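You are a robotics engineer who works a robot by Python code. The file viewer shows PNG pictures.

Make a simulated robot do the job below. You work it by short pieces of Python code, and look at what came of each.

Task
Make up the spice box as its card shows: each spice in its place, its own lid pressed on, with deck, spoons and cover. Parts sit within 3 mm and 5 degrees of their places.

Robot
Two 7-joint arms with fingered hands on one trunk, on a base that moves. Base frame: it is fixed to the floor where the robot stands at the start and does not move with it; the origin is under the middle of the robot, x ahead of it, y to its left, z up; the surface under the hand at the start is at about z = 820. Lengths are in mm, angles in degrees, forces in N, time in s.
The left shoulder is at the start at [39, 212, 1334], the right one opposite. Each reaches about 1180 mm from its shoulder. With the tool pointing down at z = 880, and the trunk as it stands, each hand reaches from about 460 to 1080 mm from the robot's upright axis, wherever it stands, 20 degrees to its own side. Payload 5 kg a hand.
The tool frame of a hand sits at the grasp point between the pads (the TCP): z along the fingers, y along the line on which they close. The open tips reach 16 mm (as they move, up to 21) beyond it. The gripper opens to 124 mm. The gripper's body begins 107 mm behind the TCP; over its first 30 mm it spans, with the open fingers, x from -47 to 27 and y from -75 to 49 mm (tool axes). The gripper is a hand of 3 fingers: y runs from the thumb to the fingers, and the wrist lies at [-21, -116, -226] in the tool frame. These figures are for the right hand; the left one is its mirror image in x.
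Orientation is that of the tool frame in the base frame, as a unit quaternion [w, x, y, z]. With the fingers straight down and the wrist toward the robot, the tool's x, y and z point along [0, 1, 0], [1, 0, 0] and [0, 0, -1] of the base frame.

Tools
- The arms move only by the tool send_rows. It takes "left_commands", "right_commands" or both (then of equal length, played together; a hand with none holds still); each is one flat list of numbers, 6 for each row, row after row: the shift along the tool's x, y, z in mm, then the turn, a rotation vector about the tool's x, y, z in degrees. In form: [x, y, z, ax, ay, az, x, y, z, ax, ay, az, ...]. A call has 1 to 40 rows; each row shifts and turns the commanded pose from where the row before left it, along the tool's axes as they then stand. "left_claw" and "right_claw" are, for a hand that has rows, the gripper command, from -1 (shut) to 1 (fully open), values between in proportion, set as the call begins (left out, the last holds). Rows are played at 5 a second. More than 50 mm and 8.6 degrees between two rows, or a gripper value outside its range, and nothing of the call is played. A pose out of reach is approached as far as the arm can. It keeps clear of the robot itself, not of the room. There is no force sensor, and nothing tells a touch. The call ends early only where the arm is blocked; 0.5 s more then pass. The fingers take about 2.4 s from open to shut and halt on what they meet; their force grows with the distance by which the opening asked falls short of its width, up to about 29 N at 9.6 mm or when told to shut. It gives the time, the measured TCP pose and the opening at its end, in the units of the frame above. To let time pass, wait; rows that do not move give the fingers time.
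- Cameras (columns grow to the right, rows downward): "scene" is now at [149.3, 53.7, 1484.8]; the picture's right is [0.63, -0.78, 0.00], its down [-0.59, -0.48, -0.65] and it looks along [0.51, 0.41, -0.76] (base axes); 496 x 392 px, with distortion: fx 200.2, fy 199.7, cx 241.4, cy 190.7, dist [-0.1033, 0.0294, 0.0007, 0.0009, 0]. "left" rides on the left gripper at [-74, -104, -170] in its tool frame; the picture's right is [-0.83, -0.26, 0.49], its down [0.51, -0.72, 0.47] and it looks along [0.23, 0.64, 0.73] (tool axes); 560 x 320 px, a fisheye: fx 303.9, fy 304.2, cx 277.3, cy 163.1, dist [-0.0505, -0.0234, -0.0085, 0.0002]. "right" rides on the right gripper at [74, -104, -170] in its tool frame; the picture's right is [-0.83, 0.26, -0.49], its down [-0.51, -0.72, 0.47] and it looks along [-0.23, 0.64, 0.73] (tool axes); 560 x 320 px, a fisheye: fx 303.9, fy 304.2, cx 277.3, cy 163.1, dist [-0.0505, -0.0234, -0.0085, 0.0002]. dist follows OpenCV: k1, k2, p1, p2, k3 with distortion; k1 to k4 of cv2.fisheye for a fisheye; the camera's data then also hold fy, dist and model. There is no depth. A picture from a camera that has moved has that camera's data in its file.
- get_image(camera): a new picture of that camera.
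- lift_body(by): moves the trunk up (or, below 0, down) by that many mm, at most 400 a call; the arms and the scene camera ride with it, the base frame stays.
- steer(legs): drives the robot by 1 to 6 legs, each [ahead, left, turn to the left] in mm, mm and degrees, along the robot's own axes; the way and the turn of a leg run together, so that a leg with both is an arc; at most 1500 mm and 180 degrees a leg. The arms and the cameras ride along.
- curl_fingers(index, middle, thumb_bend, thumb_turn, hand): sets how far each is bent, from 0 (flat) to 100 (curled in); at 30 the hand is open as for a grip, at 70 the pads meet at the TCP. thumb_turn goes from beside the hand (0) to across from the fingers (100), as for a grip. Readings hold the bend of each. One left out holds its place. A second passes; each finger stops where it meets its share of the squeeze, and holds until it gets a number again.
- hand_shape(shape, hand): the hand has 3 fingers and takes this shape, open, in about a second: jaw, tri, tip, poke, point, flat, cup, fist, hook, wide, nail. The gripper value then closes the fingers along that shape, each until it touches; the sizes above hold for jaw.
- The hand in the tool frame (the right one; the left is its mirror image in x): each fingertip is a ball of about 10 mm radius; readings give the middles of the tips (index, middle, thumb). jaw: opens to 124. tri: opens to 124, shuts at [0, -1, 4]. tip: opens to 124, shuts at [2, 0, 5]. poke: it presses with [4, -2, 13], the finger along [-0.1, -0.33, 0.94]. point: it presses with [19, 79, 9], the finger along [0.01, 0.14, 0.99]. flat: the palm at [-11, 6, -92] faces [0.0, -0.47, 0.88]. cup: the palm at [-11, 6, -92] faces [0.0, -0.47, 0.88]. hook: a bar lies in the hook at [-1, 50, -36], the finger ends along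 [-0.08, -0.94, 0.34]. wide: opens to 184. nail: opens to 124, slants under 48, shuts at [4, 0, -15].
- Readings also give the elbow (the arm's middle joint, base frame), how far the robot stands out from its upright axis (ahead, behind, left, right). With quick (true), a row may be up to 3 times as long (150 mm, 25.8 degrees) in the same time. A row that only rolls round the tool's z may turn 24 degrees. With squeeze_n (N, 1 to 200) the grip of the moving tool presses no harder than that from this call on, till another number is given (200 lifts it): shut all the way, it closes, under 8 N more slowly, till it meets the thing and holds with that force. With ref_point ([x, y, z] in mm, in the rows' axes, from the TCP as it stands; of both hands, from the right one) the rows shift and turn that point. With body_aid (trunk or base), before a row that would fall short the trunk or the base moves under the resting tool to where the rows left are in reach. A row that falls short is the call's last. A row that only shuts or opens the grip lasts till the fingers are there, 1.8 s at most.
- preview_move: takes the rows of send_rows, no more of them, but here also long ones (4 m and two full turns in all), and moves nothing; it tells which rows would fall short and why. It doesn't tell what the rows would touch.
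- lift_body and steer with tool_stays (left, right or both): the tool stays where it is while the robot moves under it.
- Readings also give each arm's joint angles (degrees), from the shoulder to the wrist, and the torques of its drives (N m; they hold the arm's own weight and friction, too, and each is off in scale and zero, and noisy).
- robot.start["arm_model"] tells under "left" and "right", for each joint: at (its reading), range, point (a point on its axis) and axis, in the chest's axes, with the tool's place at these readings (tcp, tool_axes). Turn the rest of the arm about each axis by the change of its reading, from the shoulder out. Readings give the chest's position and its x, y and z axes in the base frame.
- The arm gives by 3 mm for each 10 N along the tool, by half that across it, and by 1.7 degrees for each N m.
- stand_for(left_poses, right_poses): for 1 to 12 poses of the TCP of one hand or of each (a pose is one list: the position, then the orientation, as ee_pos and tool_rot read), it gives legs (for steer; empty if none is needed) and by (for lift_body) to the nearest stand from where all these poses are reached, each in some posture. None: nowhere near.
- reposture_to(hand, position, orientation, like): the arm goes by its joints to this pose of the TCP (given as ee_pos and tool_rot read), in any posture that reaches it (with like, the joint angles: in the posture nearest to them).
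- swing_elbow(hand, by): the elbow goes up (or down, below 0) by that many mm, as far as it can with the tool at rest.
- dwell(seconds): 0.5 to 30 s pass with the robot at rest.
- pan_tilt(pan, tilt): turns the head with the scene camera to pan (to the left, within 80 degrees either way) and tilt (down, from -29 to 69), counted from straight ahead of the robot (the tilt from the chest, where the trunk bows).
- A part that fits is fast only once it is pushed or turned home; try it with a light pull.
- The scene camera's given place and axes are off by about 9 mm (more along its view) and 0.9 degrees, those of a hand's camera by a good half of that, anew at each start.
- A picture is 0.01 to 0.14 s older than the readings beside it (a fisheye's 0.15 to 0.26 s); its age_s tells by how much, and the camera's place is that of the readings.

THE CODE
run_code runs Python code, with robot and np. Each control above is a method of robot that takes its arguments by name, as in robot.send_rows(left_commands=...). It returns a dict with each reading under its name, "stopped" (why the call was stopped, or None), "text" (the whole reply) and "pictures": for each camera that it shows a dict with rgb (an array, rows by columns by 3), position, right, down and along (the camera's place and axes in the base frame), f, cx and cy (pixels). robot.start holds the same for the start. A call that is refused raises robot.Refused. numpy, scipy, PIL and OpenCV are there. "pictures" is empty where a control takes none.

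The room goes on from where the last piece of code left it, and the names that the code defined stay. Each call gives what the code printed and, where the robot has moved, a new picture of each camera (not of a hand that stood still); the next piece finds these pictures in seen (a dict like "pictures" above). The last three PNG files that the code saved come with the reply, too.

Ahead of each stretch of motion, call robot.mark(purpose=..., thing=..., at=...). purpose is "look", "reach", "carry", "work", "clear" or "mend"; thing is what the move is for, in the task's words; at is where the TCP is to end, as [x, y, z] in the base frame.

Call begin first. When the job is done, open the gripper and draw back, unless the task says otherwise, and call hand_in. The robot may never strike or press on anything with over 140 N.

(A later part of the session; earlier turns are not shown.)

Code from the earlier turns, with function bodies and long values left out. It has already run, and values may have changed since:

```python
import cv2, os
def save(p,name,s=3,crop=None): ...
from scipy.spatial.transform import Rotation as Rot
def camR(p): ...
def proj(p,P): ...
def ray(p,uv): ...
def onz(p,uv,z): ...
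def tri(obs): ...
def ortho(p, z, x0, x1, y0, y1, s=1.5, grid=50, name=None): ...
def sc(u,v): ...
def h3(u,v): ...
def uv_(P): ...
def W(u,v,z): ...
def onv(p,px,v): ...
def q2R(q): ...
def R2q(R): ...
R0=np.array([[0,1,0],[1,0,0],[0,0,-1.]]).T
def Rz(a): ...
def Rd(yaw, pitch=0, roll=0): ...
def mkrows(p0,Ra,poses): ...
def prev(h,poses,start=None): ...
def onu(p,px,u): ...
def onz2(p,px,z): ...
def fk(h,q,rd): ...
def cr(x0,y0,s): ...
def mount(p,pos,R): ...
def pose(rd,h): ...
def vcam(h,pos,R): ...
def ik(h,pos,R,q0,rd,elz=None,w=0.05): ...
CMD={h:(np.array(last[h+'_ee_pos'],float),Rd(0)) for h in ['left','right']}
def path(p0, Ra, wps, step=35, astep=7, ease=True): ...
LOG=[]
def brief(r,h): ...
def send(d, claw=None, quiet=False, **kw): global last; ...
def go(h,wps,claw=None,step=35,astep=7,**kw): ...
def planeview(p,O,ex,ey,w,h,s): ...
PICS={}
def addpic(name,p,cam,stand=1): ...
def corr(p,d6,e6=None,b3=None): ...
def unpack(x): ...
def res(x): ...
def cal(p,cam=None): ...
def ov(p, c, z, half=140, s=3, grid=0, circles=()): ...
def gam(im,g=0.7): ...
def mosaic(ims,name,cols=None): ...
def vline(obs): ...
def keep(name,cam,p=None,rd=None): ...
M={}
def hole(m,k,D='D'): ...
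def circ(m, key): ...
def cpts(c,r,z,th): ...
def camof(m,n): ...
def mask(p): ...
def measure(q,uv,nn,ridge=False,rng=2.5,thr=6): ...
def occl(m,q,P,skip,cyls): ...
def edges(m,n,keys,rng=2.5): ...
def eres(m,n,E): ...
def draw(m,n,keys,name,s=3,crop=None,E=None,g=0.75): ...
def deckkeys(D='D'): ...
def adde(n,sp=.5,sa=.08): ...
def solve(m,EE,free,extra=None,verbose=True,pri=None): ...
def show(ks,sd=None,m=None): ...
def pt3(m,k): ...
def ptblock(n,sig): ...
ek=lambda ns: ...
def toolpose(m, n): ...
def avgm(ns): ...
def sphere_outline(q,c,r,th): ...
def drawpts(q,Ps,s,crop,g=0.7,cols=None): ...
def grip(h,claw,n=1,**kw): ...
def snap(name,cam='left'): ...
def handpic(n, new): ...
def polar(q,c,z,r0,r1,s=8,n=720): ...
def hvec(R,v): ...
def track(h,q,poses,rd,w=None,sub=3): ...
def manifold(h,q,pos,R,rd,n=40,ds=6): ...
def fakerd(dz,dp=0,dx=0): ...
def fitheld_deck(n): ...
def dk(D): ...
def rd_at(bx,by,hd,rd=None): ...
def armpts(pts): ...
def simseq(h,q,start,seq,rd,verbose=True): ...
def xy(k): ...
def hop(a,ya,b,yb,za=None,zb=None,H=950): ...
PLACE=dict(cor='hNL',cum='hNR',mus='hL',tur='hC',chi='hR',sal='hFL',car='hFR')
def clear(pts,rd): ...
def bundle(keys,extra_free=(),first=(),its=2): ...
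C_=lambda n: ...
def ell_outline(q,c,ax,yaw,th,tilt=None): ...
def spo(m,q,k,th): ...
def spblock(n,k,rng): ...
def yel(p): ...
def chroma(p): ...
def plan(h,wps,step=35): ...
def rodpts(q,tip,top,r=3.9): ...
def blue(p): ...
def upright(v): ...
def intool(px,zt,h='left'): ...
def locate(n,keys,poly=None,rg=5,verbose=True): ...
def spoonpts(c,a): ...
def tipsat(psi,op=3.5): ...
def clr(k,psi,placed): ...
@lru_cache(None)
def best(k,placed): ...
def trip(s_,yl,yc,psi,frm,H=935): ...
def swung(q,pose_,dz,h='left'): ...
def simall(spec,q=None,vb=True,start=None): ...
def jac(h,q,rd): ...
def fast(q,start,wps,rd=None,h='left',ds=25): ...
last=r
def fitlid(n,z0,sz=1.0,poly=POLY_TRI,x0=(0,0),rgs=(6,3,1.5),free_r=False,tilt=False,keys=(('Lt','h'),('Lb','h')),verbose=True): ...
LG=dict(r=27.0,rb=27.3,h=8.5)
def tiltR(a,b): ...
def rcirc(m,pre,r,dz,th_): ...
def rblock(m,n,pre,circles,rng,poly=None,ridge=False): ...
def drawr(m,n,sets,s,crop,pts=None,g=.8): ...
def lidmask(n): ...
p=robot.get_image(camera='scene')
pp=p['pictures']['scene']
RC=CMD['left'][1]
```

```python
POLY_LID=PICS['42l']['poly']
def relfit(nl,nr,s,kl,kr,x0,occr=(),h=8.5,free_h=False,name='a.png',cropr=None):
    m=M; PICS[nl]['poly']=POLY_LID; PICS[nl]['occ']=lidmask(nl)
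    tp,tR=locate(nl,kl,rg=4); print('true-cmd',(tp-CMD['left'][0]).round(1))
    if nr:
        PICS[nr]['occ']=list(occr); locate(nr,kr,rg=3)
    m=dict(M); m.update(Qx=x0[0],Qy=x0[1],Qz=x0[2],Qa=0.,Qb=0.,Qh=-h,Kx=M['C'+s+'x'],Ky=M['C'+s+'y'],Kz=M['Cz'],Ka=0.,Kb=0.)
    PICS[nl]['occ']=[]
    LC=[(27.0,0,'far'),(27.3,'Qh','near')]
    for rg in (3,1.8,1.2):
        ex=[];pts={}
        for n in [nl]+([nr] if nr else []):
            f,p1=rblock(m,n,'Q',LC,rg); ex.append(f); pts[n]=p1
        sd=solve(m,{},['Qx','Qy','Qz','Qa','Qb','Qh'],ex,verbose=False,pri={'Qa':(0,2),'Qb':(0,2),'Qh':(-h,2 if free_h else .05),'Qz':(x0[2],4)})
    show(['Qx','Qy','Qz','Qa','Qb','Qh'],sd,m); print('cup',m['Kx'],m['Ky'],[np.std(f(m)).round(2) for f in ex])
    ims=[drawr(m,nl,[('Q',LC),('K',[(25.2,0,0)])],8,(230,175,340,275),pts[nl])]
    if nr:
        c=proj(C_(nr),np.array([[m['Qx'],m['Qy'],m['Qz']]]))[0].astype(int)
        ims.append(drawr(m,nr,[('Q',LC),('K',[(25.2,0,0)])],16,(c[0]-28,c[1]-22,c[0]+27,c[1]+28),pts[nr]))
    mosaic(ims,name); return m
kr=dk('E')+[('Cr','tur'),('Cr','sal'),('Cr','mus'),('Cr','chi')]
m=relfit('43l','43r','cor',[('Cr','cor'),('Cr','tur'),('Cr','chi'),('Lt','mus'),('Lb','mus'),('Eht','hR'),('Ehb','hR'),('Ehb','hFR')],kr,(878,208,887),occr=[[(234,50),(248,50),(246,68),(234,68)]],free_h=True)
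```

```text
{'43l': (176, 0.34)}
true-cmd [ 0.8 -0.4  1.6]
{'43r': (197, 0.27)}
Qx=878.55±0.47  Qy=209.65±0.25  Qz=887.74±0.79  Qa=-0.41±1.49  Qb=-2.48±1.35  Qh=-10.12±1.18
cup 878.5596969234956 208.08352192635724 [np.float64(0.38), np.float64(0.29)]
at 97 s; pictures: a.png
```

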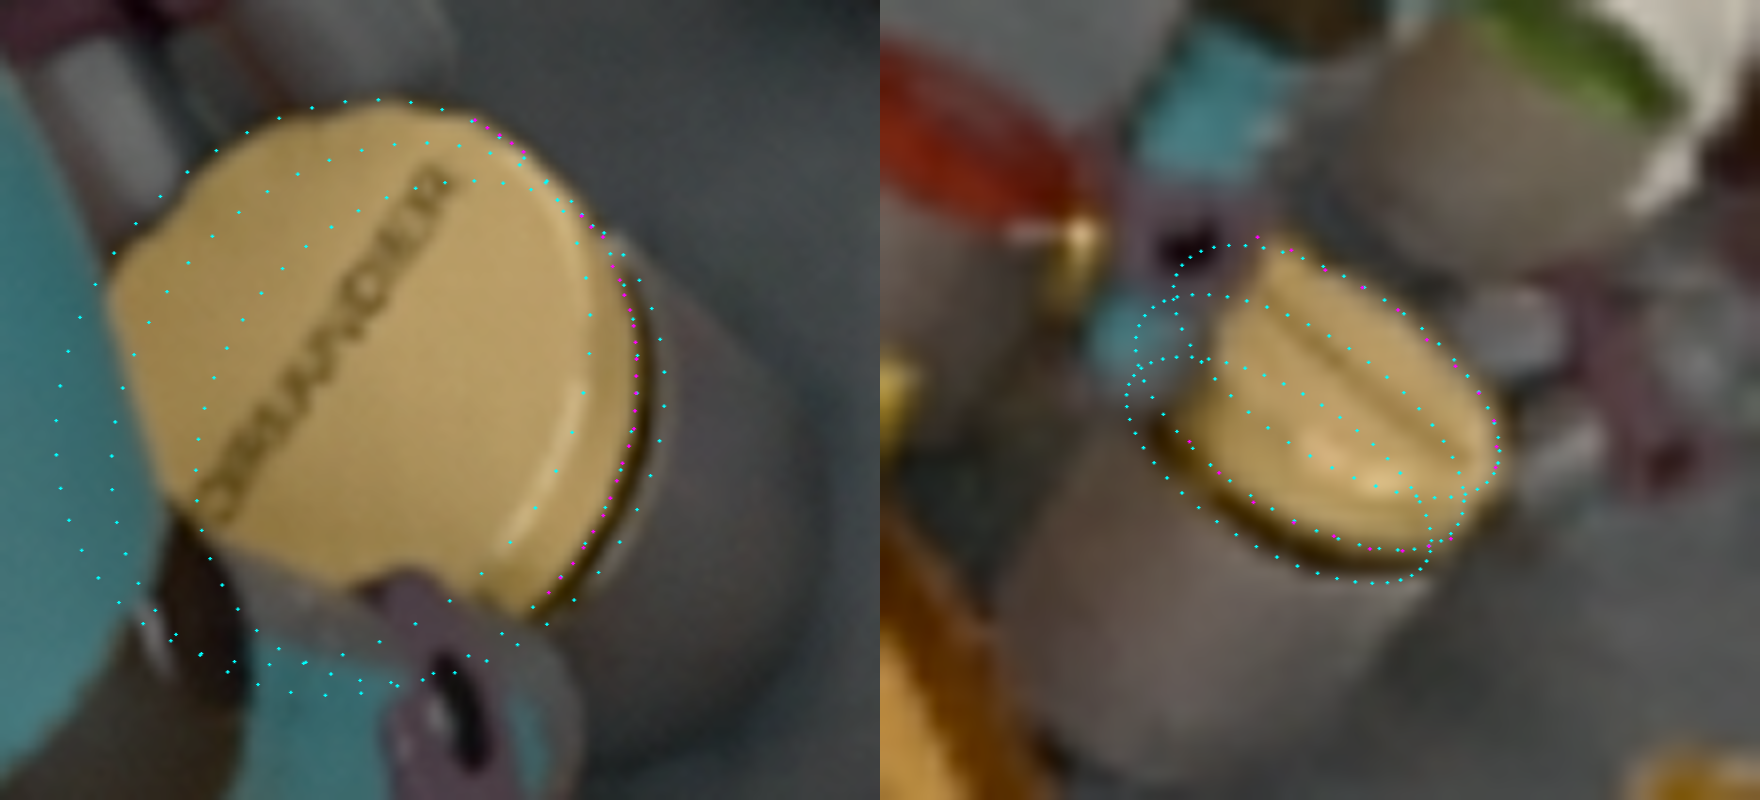

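```python
robot.mark(purpose='work',thing='coriander lid',at=[879.8,208.6,872])
T0=np.array(last['left_joint torques'])
r=go('left',[((879.8,208.6,872),RC)],step=4)
print(np.array(last['left_joint torques'])-T0)
snap('44l','left'); snap('44r','right')
mosaic([cv2.resize(gam(PICS['44l']['rgb'],.75)[175:275,230:340],None,fx=8,fy=8,interpolation=cv2.INTER_CUBIC),cv2.resize(gam(PICS['44r']['rgb'],.75)[45:95,222:277],None,fx=16,fy=16,interpolation=cv2.INTER_CUBIC)],'a.png')
```

```text
left t 97.9 stop None pos [879.5 208.7 876.9] err [-0.3  0.1  4.9] rot [ 0.1 -0.2  0.1] w 41.5 elbow uvz [ 544.  435. 1029.]
   q [45.7, 25.1, -47.0, 95.1, 19.2, -74.4, 41.3] tips [[-12.6, 28.5, 4.4], [12.5, 27.6, 4.4], [0.7, -36.8, 3.2]] bend [58.0, 58.0, 57.0, 100.0] base [146.1, 143.7, -0.1] chest [137.6, 144.8, 1372.7]
[-2.9 -0.9 -3.2 -2.4  0.6 -0.8  0.1]
at 98 s; pictures: scene, left, a.png
```

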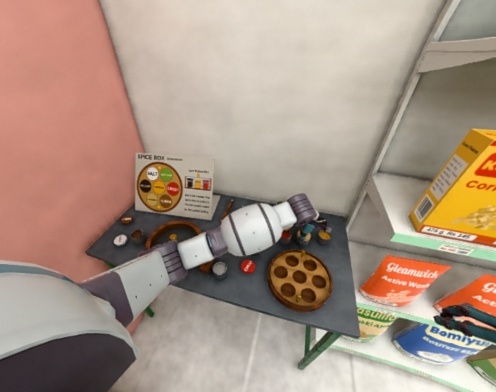

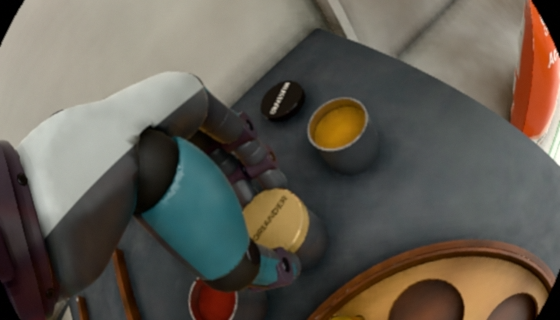

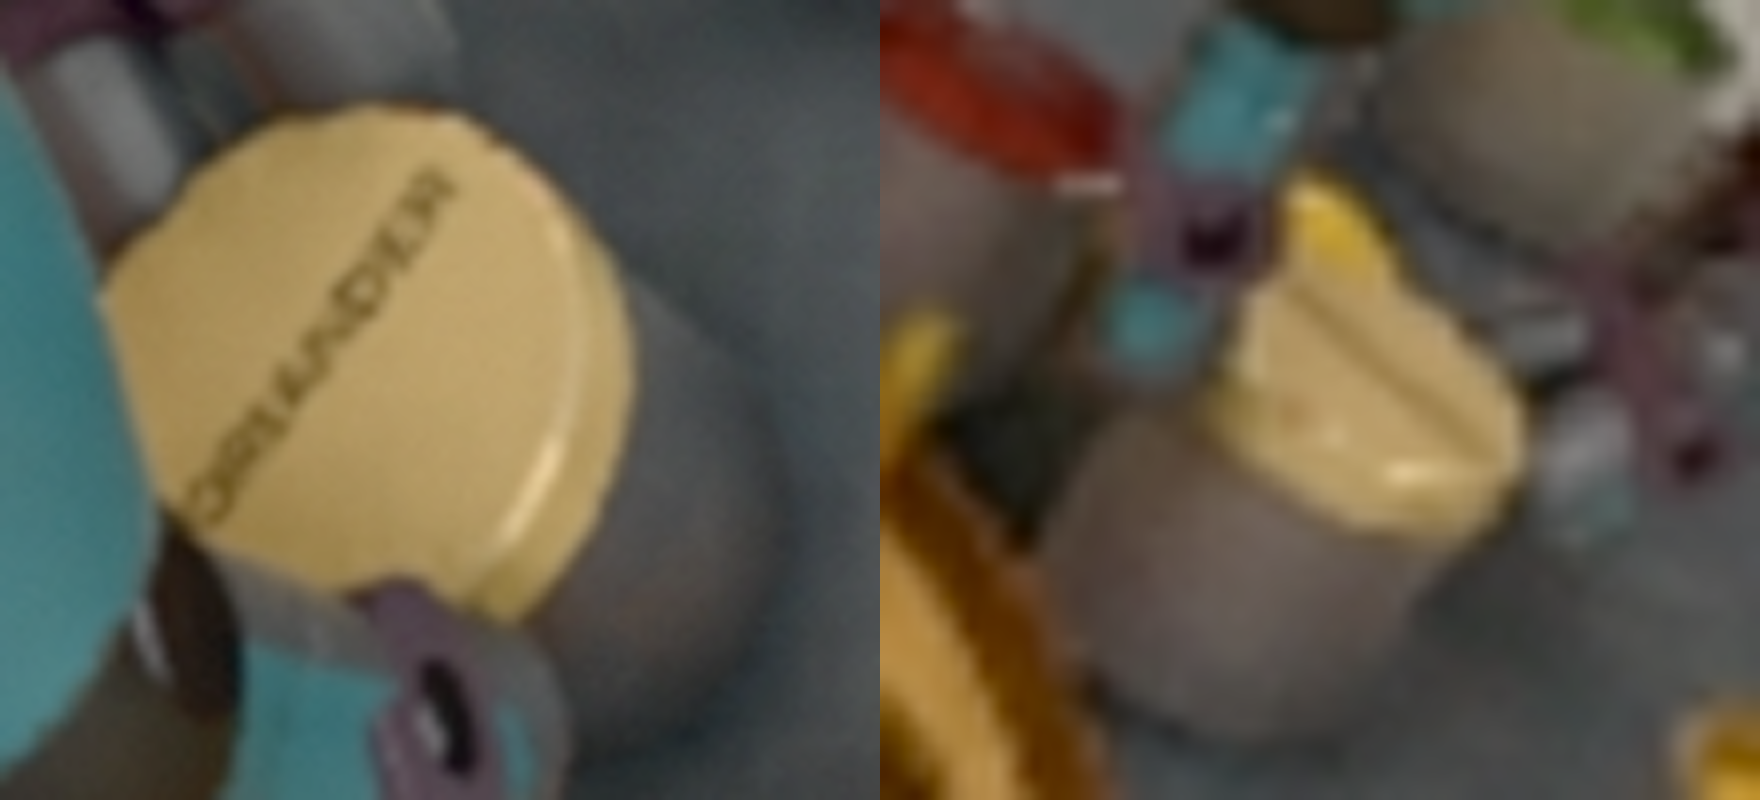

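```python
def force(r,r0,h='left'):
    J,t,R,pts=jac(h,np.array(r[h+'_joint angles']),r); dt=np.array(r[h+'_joint torques'])-np.array(r0[h+'_joint torques'])
    F=np.linalg.lstsq(J[:3].T,-dt,rcond=None)[0]; return F.round(1),(J[:3].T@F+dt).round(1)
print(force(LOG[-1],LOG[-2]), force(LOG[-1],LOG[-3]))
kr=dk('E')+[('Cr','tur'),('Cr','sal'),('Cr','mus'),('Cr','chi')]
POLY_LID2=[(0,0),(60,0),(160,68),(200,68),(240,98),(258,122),(280,150),(290,178),(284,183),(268,186),(253,194),(245,208),(254,237),(266,244),(285,243),(300,251),(306,262),(303,290),(255,300),(205,292),(130,230),(60,320),(0,320)]
POLY_LID=POLY_LID2
m=relfit('44l','44r','cor',[('Cr','tur'),('Cr','chi'),('Lt','mus'),('Lb','mus'),('Eht','hR'),('Ehb','hR'),('Ehb','hFR')],kr,(878,208,880),occr=[[(232,50),(252,50),(246,68),(232,68)]],free_h=True,h=10)
```

```text
(array([-2. ,  2.2,  6.4]), array([ 0.7, -0. , -0.8, -0.3,  0.2, -0.8,  0. ])) (array([0. , 1.3, 6.9]), array([ 0.2, -0.1, -0.1, -0.1, -0.1, -0.4, -0. ]))
{'44l': (182, 0.33)}
true-cmd [ 1.5 -0.3  5.9]
{'44r': (193, 0.3)}
Qx=878.71±0.47  Qy=209.46±0.23  Qz=879.85±0.87  Qa=0.82±1.41  Qb=-1.73±1.16  Qh=-8.85±0.99
cup 878.5596969234956 208.08352192635724 [np.float64(0.5), np.float64(0.4)]
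at 98 s; pictures: a.png
```

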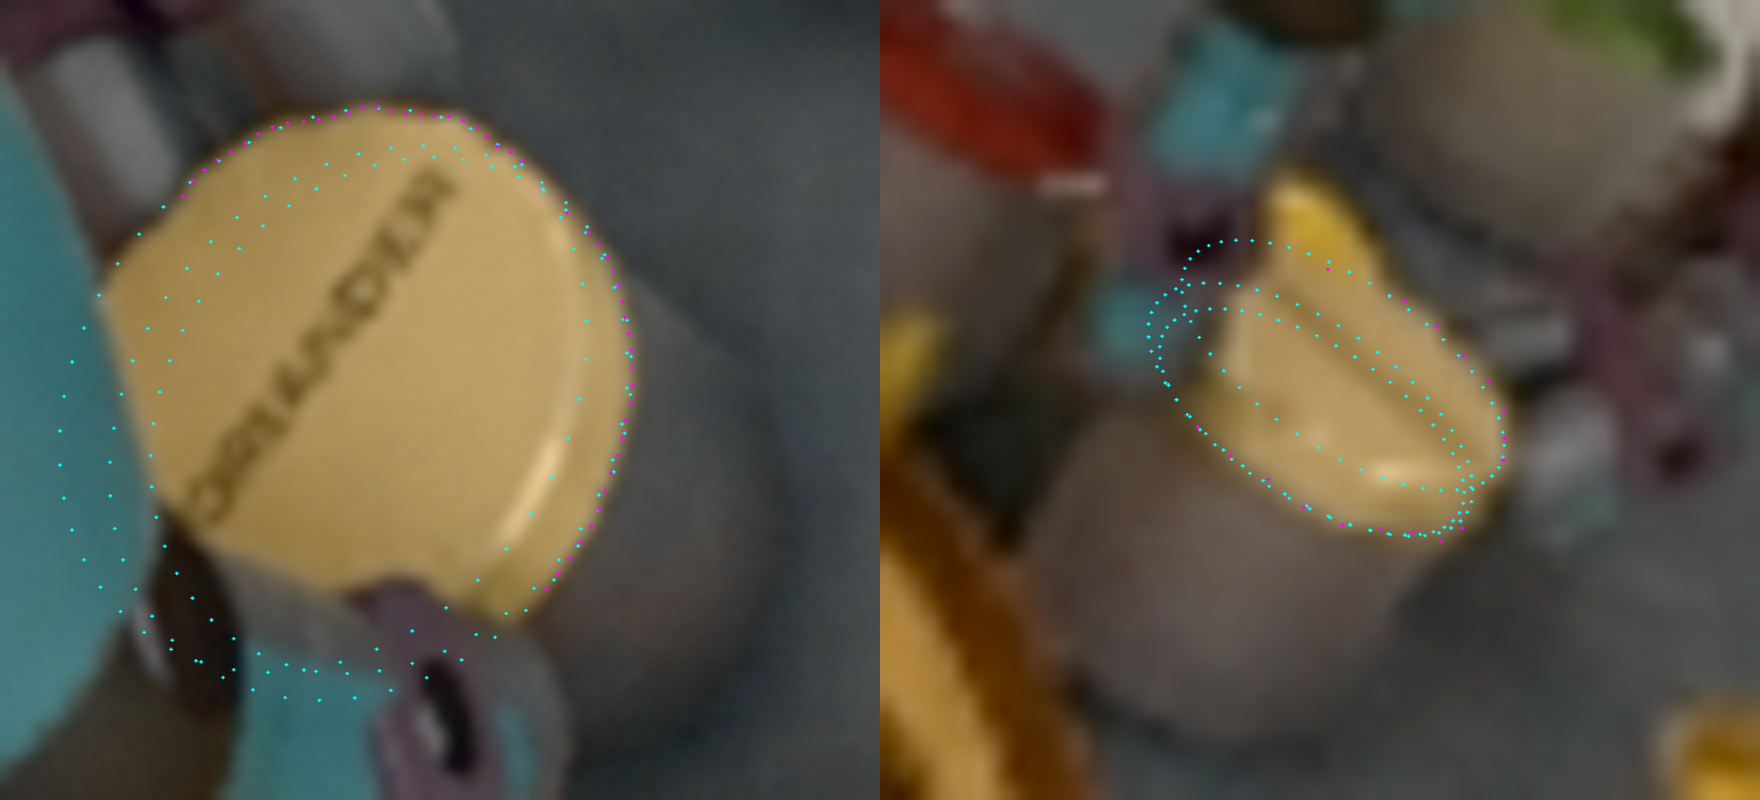

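```python
rfree=LOG[-2]
r=go('left',[((879.8,208.6,864),RC)],step=4)
print(force(last,rfree))
snap('45l','left'); snap('45r','right')
m=relfit('45l','45r','cor',[('Cr','tur'),('Cr','chi'),('Lt','mus'),('Lb','mus'),('Eht','hR'),('Ehb','hR'),('Ehb','hFR')],kr,(878,208,878),occr=[[(232,50),(252,50),(246,68),(232,68)]],free_h=True,h=9)
```

```text
left t 98.6 stop None pos [880.5 208.4 876. ] err [ 0.7 -0.2 12. ] rot [-0.1 -0.4  0.1] w 42.6 elbow uvz [ 541.  433. 1028.]
   q [45.6, 25.0, -47.0, 94.7, 19.0, -74.1, 41.3] tips [[-13.4, 25.6, 5.0], [12.5, 27.6, 4.4], [0.7, -36.8, 3.2]] bend [58.0, 59.0, 57.0, 100.0] base [146.1, 143.7, -0.1] chest [137.2, 143.6, 1373.1]
(array([-4.7,  3.8, 18.3]), array([ 1.8, -0.1, -1.8, -0.9,  0.6, -2. , -0.2]))
{'45l': (177, 0.28)}
true-cmd [ 1.9 -0.7 12.3]
{'45r': (199, 0.26)}
Qx=878.77±0.47  Qy=209.51±0.23  Qz=879.11±0.85  Qa=-0.14±1.39  Qb=-2.08±1.22  Qh=-8.28±1.01
cup 878.5596969234956 208.08352192635724 [np.float64(0.41), np.float64(0.46)]
at 99 s; pictures: scene, a.png
```

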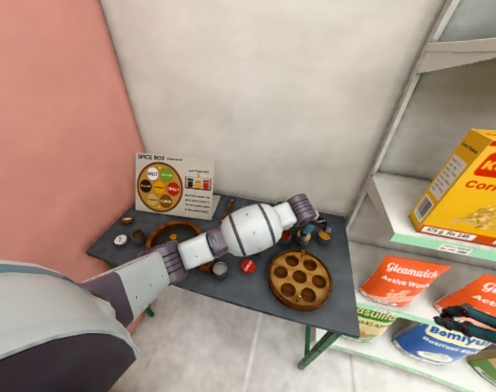

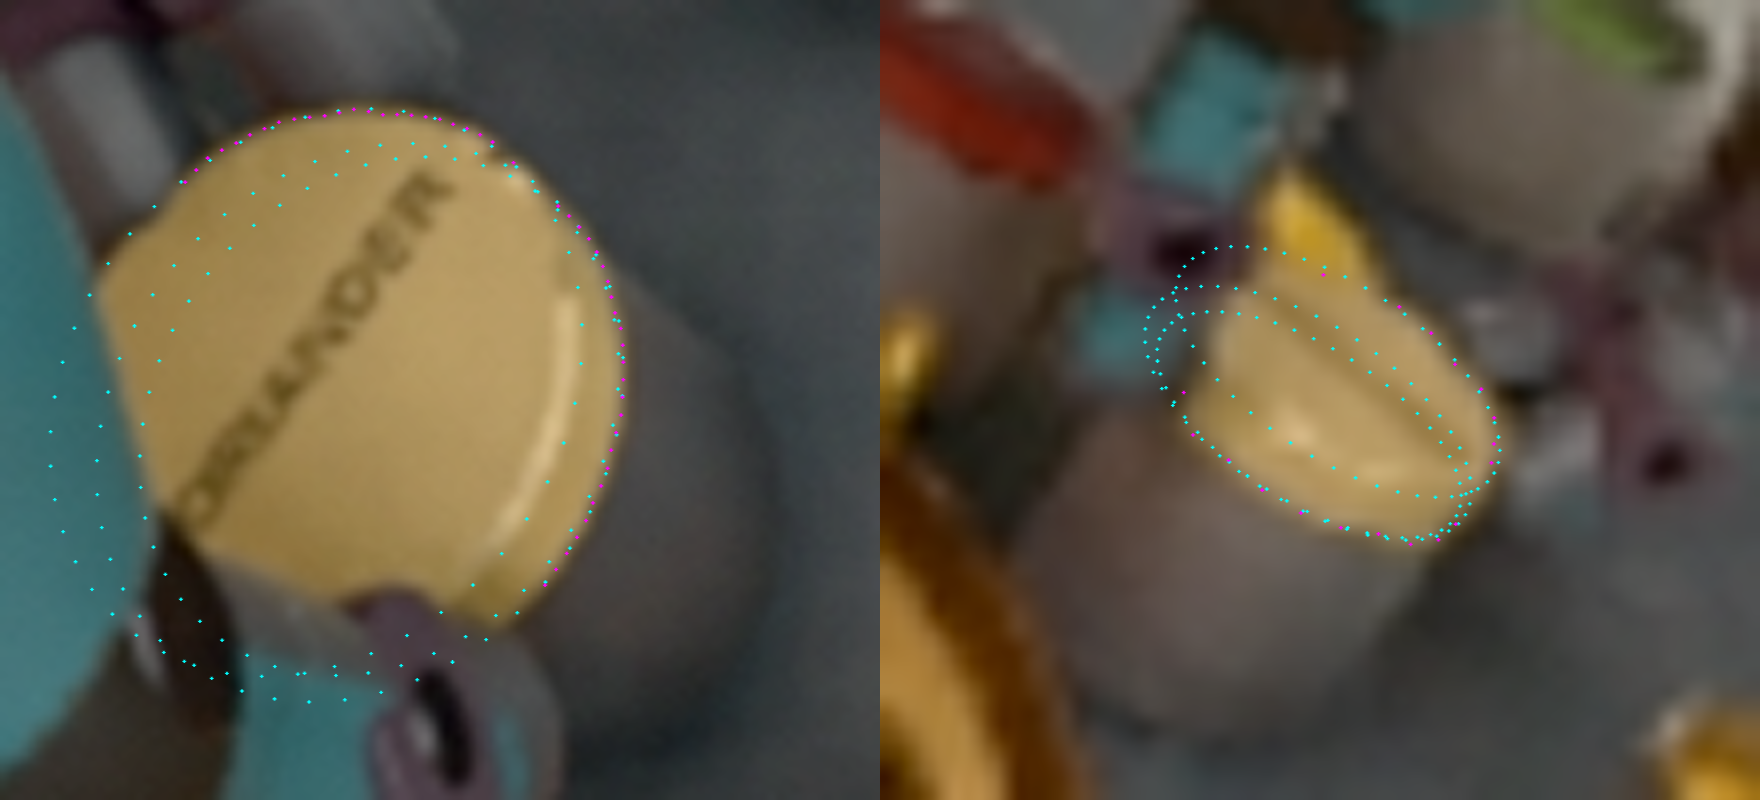

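```python
print(np.array(last['left_joint torques'])-np.array(rfree['left_joint torques']))
robot.mark(purpose='carry',thing='coriander cup with its lid',at=[879.8,208.6,890])
r=go('left',[((879.8,208.6,890),RC)],step=7)
print(force(last,rfree))
snap('46l','left'); snap('46r','right')
def zoom2(nl,nr,cr_,name='a.png'):
    mosaic([cv2.resize(gam(PICS[nl]['rgb'],.75)[175:285,230:350],None,fx=7,fy=7,interpolation=cv2.INTER_CUBIC),cv2.resize(gam(PICS[nr]['rgb'],.75)[cr_[1]:cr_[1]+70,cr_[0]:cr_[0]+70],None,fx=11,fy=11,interpolation=cv2.INTER_CUBIC)],name)
zoom2('46l','46r',(215,35))
```

```text
[-9.1 -0.7 -8.4 -7.5  1.6 -2.4 -0.2]
left t 99.8 stop None pos [879.4 207.  891. ] err [-0.4 -1.6  1. ] rot [ 0.1 -0.2  0.1] w 42.2 elbow uvz [ 548.  430. 1032.]
   q [46.3, 25.1, -46.5, 96.3, 19.6, -76.1, 41.1] tips [[-12.4, 27.6, 4.1], [12.5, 27.6, 4.4], [0.7, -36.8, 3.2]] bend [58.0, 59.0, 57.0, 100.0] base [146.1, 143.7, -0.1] chest [139.8, 144.8, 1373.1]
(array([-2. ,  1.2,  0.2]), array([ 0.5, -0.1, -0.4, -0.3,  0.4, -0.6, -0. ]))
at 100 s; pictures: scene, left, a.png
```

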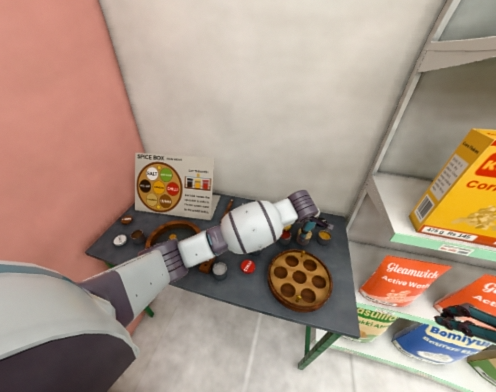

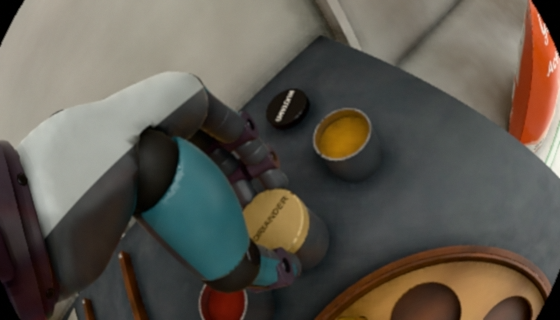

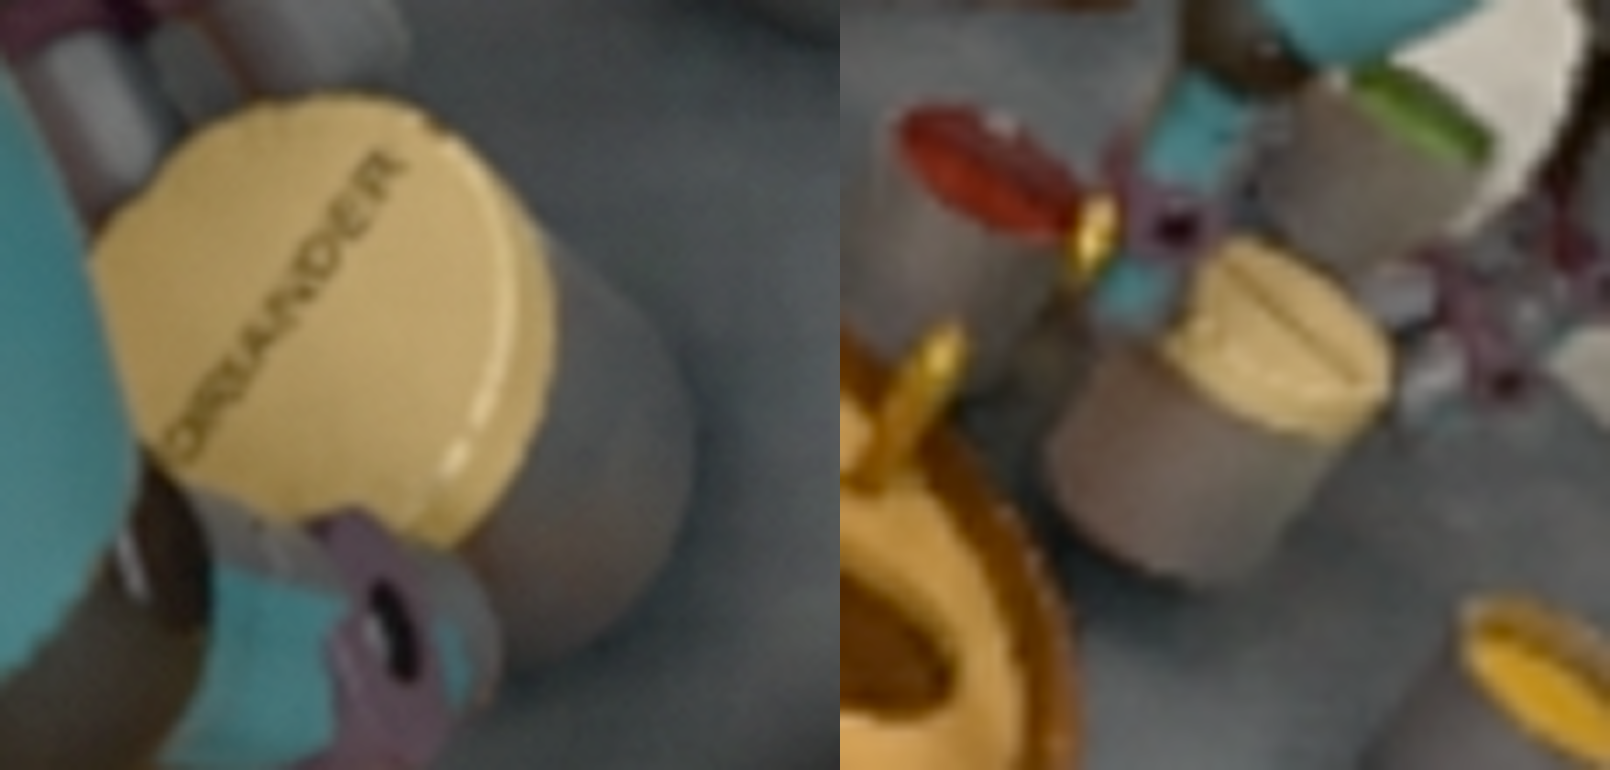

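```python
def cupfit(nl,nr,x0,circ_=None,free=('Qx','Qy','Qz','Qa','Qb'),name='a.png',pri=None,rgs=(3,1.8,1.2),m0=None):
    m=dict(M); m.update(Qx=x0[0],Qy=x0[1],Qz=x0[2],Qa=0.,Qb=0.,Qh=-8.5,Qr=CUP['r'],QH=-CUP['H']); m.update(m0 or {})
    LC=circ_ or [(27.0,0,'far'),(27.3,'Qh','near'),('Qr','QH','near')]
    PICS[nl]['occ']=[]
    for rg in rgs:
        ex=[];pts={}
        for n in [nl]+([nr] if nr else []):
            f,p1=rblock(m,n,'Q',LC,rg); ex.append(f); pts[n]=p1
        sd=solve(m,{},list(free),ex,verbose=False,pri={'Qa':(0,2),'Qb':(0,2),'Qh':(-8.5,2),'Qz':(x0[2],4),'Qr':(CUP['r'],2),'QH':(-CUP['H'],3),**(pri or {})})
    show(list(free),sd,m); print([(len(f(m)),np.std(f(m)).round(2)) for f in ex])
    m['bot']=rcirc(m,'Q',0,m['QH'],np.zeros(1))[0]; print('bottom',m['bot'].round(1))
    ims=[drawr(m,nl,[('Q',LC)],7,(230,175,350,285),pts[nl])]
    if nr:
        c=proj(C_(nr),np.array([[m['Qx'],m['Qy'],m['Qz']-25]]))[0].astype(int); c=np.maximum(c,35)
        ims.append(drawr(m,nr,[('Q',LC)],11,(c[0]-35,c[1]-35,c[0]+35,c[1]+35),pts[nr]))
    mosaic(ims,name); return m
CUP={'r':25.,'H':56.}
PICS['46l']['poly']=POLY_LID; PICS['46l']['occ']=[[(240,205),(255,185),(285,180),(310,195),(335,230),(325,265),(300,275),(250,245)]]
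tp,tR=locate('46l',[('Cr','tur'),('Cr','chi'),('Lt','mus'),('Lb','mus'),('Eht','hR'),('Ehb','hR'),('Ehb','hFR')],rg=4); print(tp-CMD['left'][0])
PICS['46r']['occ']=[[(232,45),(252,45),(246,65),(232,65)]]; locate('46r',kr,rg=3)
m=cupfit('46l','46r',(877.5,208.5,894),free=('Qx','Qy','Qz','Qa','Qb','Qr','QH'))
print('hand-frame top',(R0@tR.T@(np.array([m['Qx'],m['Qy'],m['Qz']])-tp)).round(1),'bottom',(R0@tR.T@(m['bot']-tp)).round(1))
print({s:hole(M,PLACE[s],'E').round(1) for s in PLACE})
```

```text
{'46l': (172, 0.3)}
[ 1.4 -1.6  1.8]
{'46r': (198, 0.26)}
Qx=878.48±0.33  Qy=208.32±0.13  Qz=892.72±0.44  Qa=-0.52±0.39  Qb=-0.51±0.52  Qr=25.94±0.51  QH=-52.54±0.75
[(78, np.float64(0.53)), (33, np.float64(0.38))]
bottom [879.  208.8 840.2]
hand-frame top [-2.8  1.1  0.9] bottom [ -2.5   1.5 -51.6]
{'cor': array([634.8, 196.6]), 'cum': array([647.9, 127.9]), 'mus': array([687.9, 242.4]), 'tur': array([700.9, 173.6]), 'chi': array([714. , 104.8]), 'sal': array([754. , 219.3]), 'car': array([767. , 150.5])}
at 100 s; pictures: a.png
```

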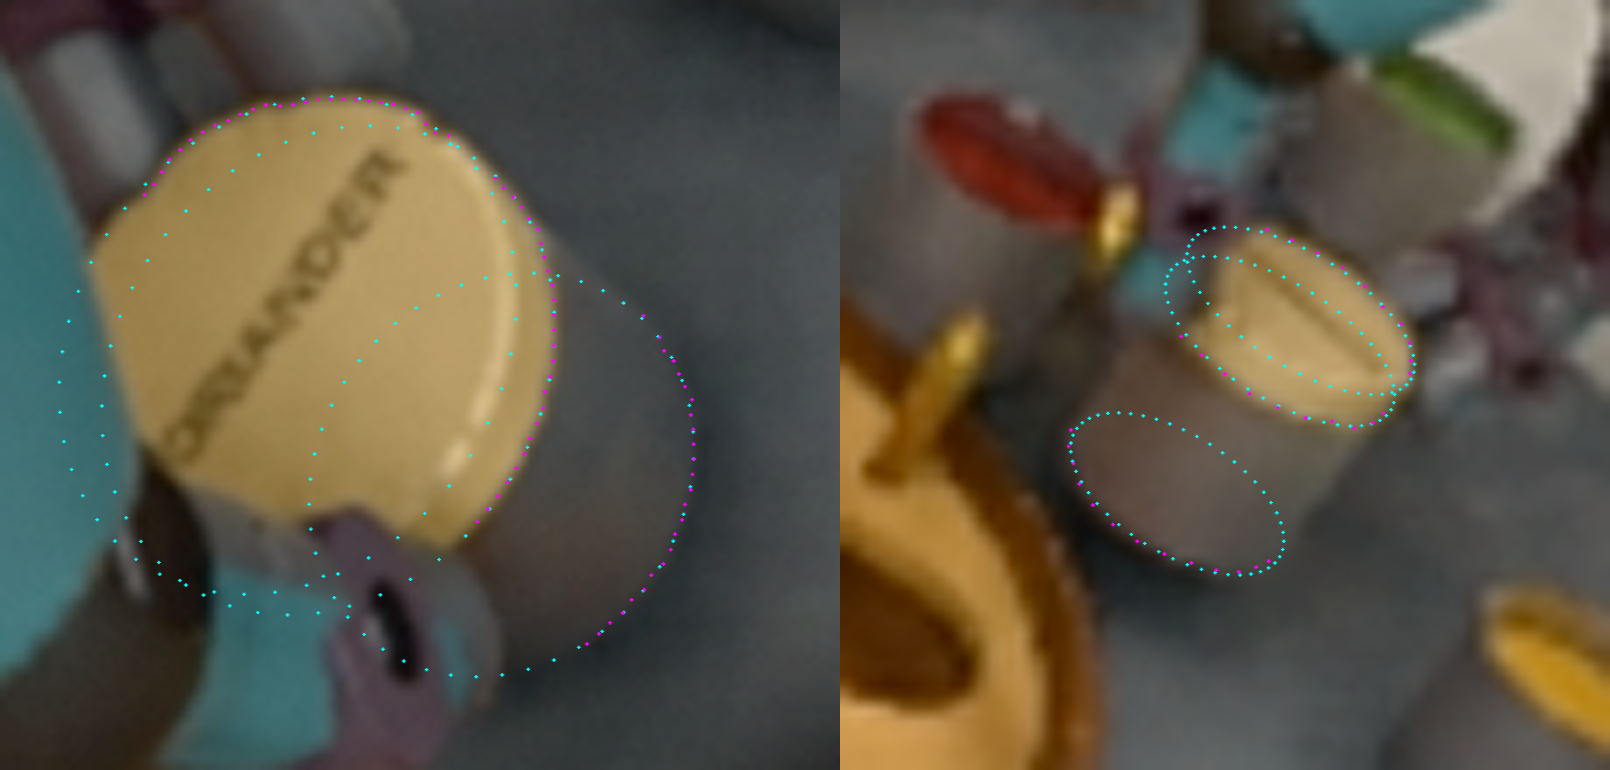

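```python
OFF=np.array([-2.6,1.4,0]); RH=Rd(-20+M['Ea']); BIAS=np.array([1.8,-.7,0])
H=np.r_[hole(M,PLACE['cor'],'E'),0]-hvec(RH,OFF)-BIAS
def at(p,z): return np.array([p[0],p[1],z],float)
wps=[((876,208,935),RC),((850,207,956),RC),(at(H+[60,3,0],956),RH),(at(H+[8,0,0],945),RH),(at(H,930),RH),(at(H,912),RH),(at(H,886),RH)]
q,cl,mk=fast(last['left_joint angles'],CMD['left'],wps); print(q.round(),cl,mk,H)
plan('left',wps)
```

```text
[ 30.  36. -51. 129.  10. -86.  52.] {'jl': 11, 'q2': 35, 'lsh': 144, 'rsh': 218, 'wall': 327, 'tab': 63, 'body': 125} [array([ 553.,  435., 1036.]), array([ 557.,  441., 1043.]), array([ 503.,  499., 1021.]), array([ 477.,  517., 1012.]), array([ 468.,  522., 1008.]), array([ 458.,  528., 1005.]), array([ 445.,  533., 1000.])] [635.4 195.5   0. ]
0      [ 48.  26. -45. 100.  22. -81.  41.] [ 559.  436. 1043.] {'lsh': 214, 'rsh': 219, 'wall': 425, 'tab': 73, 'body': 162, 'jl': 34} j 6
1      [ 48.  27. -45. 105.  22. -85.  43.] [ 555.  446. 1043.] {'lsh': 214, 'rsh': 224, 'wall': 415, 'tab': 74, 'body': 165, 'jl': 30} j 6
2      [ 38.  33. -47. 126.  19. -91.  48.] [ 494.  507. 1018.] {'lsh': 174, 'rsh': 237, 'wall': 354, 'tab': 68, 'body': 167, 'jl': 17} j 4
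3      [ 34.  35. -49. 132.  15. -93.  51.] [ 468.  522. 1008.] {'lsh': 158, 'rsh': 316, 'wall': 338, 'tab': 80, 'body': 135, 'jl': 11} j 4
4      [ 32.  35. -50. 132.  14. -91.  51.] [ 458.  528. 1005.] {'lsh': 152, 'rsh': 321, 'wall': 333, 'tab': 84, 'body': 129, 'jl': 11} j 4
5      [ 31.  35. -50. 131.  12. -89.  51.] [ 450.  531. 1002.] {'lsh': 148, 'rsh': 321, 'wall': 330, 'tab': 88, 'body': 127, 'jl': 13} j 4
6      [ 30.  36. -51. 129.  10. -86.  52.] [440. 535. 998.] {'lsh': 141, 'rsh': 321, 'wall': 326, 'tab': 93, 'body': 124, 'jl': 15} j 4
every row is in reach
at 100 s; pictures: scene
```

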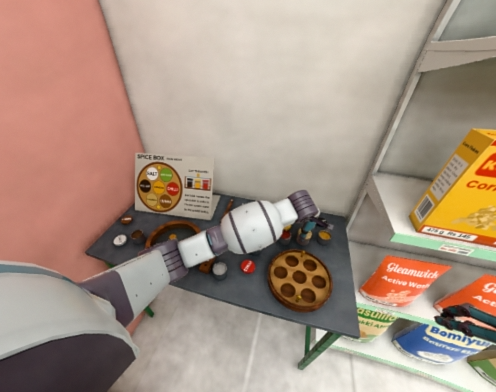

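```python
robot.mark(purpose='carry',thing='coriander cup',at=list(at(H,886)))
wps=[((876,208,935),RC,25),((850,207,956),RC),(at(H+[60,3,0],956),RH,40),(at(H+[8,0,0],945),RH,28),(at(H,930),RH,20),(at(H,912),RH,9)]
r=go('left',wps)
snap('47l','left'); snap('47r','right')
save(gam(PICS['47l']['rgb'],.75),'a.png',2); save(gam(PICS['47r']['rgb'],.75),'b.png',5,crop=(100,10,280,150))
```

```text
left t 102.7 stop None pos [636.2 194.8 913. ] err [ 0.8 -0.7  1. ] rot [-0.2 -0.1  0.1] w 42.2 elbow uvz [ 452.  533. 1005.]
   q [31.4, 35.8, -50.6, 130.9, 12.4, -88.7, 52.0] tips [[-12.4, 27.6, 4.1], [12.5, 27.6, 4.4], [0.7, -36.8, 3.2]] bend [58.0, 58.0, 57.0, 100.0] base [146.1, 143.6, -0.1] chest [139.8, 144.7, 1372.8]
at 103 s; pictures: scene, left, a.png, b.png
```

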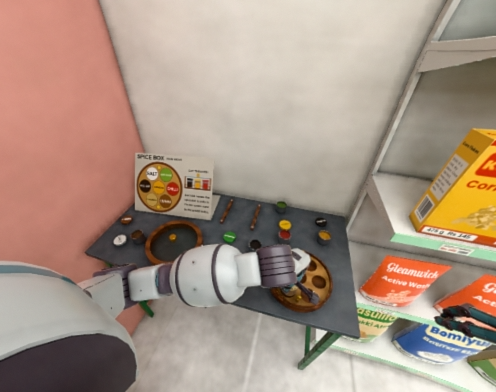

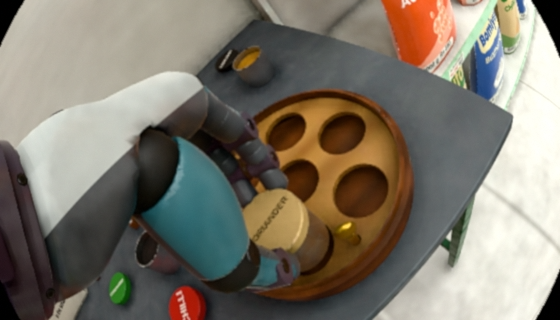

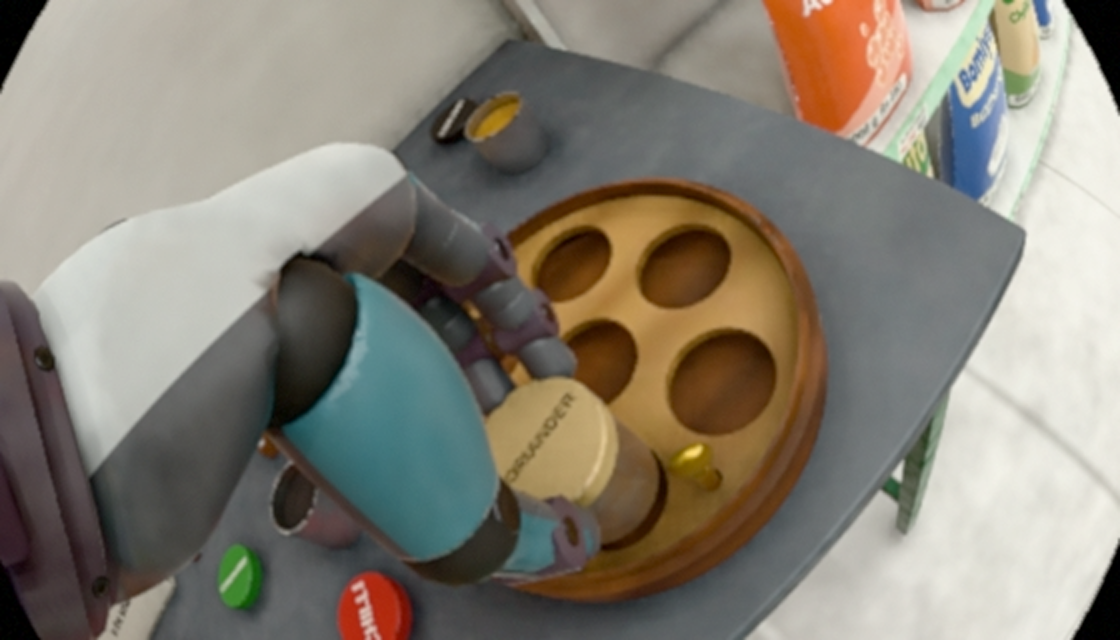

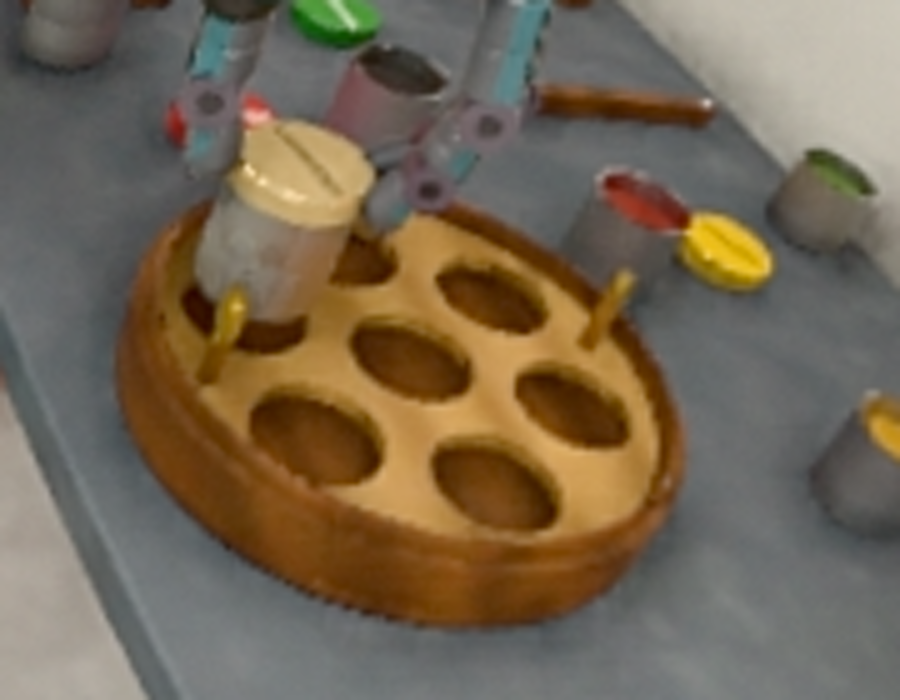

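```python
def hull(n,P,grow=1.5):
    uv=proj(C_(n),np.asarray(P,float)); uv=np.concatenate([uv+d for d in grow*np.array([[1,0],[-1,0],[0,1],[0,-1],[.7,.7],[-.7,.7],[.7,-.7],[-.7,-.7]])])
    uv=np.clip(uv,-2000,2000)
    return [tuple(x) for x in cv2.convexHull(uv.astype(np.float32))[:,0].round().astype(int)]
t24=np.linspace(0,2*np.pi,24,endpoint=False)
def cylP(c,r,z0,z1): return np.r_[cpts(c[:2],r,z0,t24),cpts(c[:2],r,z1,t24)]
def spoonxy(sg): return np.array([M['Ex'],M['Ey']])+sg*M['Ds']*np.array([np.cos(np.radians(M['Ea'])),np.sin(np.radians(M['Ea']))])
INBOX=[]
def fingerocc(n,rd=None):
    rd=rd or last; p,R=CMD['left']; out=[]
    for t in rd['left_fingertips']:
        t=np.array(t); sg=np.sign(t[1])
        for a,b in ((t,t+[0,sg*16,-30]),(t+[0,sg*16,-30],t+[0,sg*18,-130])):
            out.append(hull(n,[p+R@(c+14*d) for c in (a,b) for d in np.r_[np.eye(3),-np.eye(3)]]))
    return out
def boxocc(n):
    o=[hull(n,np.r_[cylP(spoonxy(s),5,850,870),cylP(spoonxy(s),9,870,892)]) for s in (1,-1)]
    o+=[hull(n,cylP(hole(M,PLACE[s],'E'),27.5,M['Ez'],ZLID)) for s in INBOX]
    return o
ZLID=889.
def hover(nl,nr,s,top0,kl=(),kr_=(),**kw):
    ks=[k for k in dk('E') if k[1] not in [PLACE[x] for x in INBOX]]
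    for n,ex in ((nl,kl),(nr,kr_)):
        if not n: continue
        adde(n,1.2,.15)
        PICS[n]['occ']=boxocc(n)+[hull(n,cylP(top0,27.5,top0[2]-54,top0[2]),2)]+(fingerocc(n) if n==nr else [])
        if n==nl: PICS[n]['poly']=POLY_LID
        tp_=locate(n,ks+list(ex),rg=4)
        if n==nl: tp,tR=tp_; print('true-cmd',(tp-CMD['left'][0]).round(1),'tilt',Rot.from_matrix(tR@CMD['left'][1].T).as_rotvec(degrees=True).round(1))
        else: PICS[n]['occ']=fingerocc(n)[:0]+boxocc(n)[:2]
    m=cupfit(nl,nr,top0,**kw)
    hc=hole(M,PLACE[s],'E'); print('bottom-hole',(m['bot'][:2]-hc).round(2),'top-hole',(np.array([m['Qx'],m['Qy']])-hc).round(2))
    print('hand-frame top',(R0@tR.T@(np.array([m['Qx'],m['Qy'],m['Qz']])-tp)).round(1),'bottom',(R0@tR.T@(m['bot']-tp)).round(1))
    return m
CUP={'r':25.7,'H':52.8}
m=hover('47l','47r','cor',np.r_[hole(M,'hNL','E'),914],kl=[('Cr','tur')],kr_=[('Cr','tur'),('Cr','chi'),('Cr','mus')],free=('Qx','Qy','Qz','Qa','Qb','Qr','QH'))
draw(M,'47l',[x[0] for x in PICS['47l']['E']],'b.png',4,crop=(230,80,430,310),E=PICS['47l']['E']);
```

```text
{'47l': (190, 0.19)}
true-cmd [ 1.6 -1.8  3.4] tilt [-0.3 -0.2 -0.1]
{'47r': (161, 0.29)}
Qx=632.79±0.25  Qy=195.02±0.11  Qz=919.01±0.32  Qa=0.77±0.39  Qb=0.82±0.41  Qr=25.11±0.43  QH=-51.69±0.75
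[(80, np.float64(0.55)), (38, np.float64(0.74))]
bottom [632.1 194.3 867.3]
bottom-hole [-2.8 -2.4] top-hole [-2.1 -1.6]
hand-frame top [-4.3  0.6  3.6] bottom [ -5.1  -0.1 -48.1]
at 103 s; pictures: a.png, b.png
```

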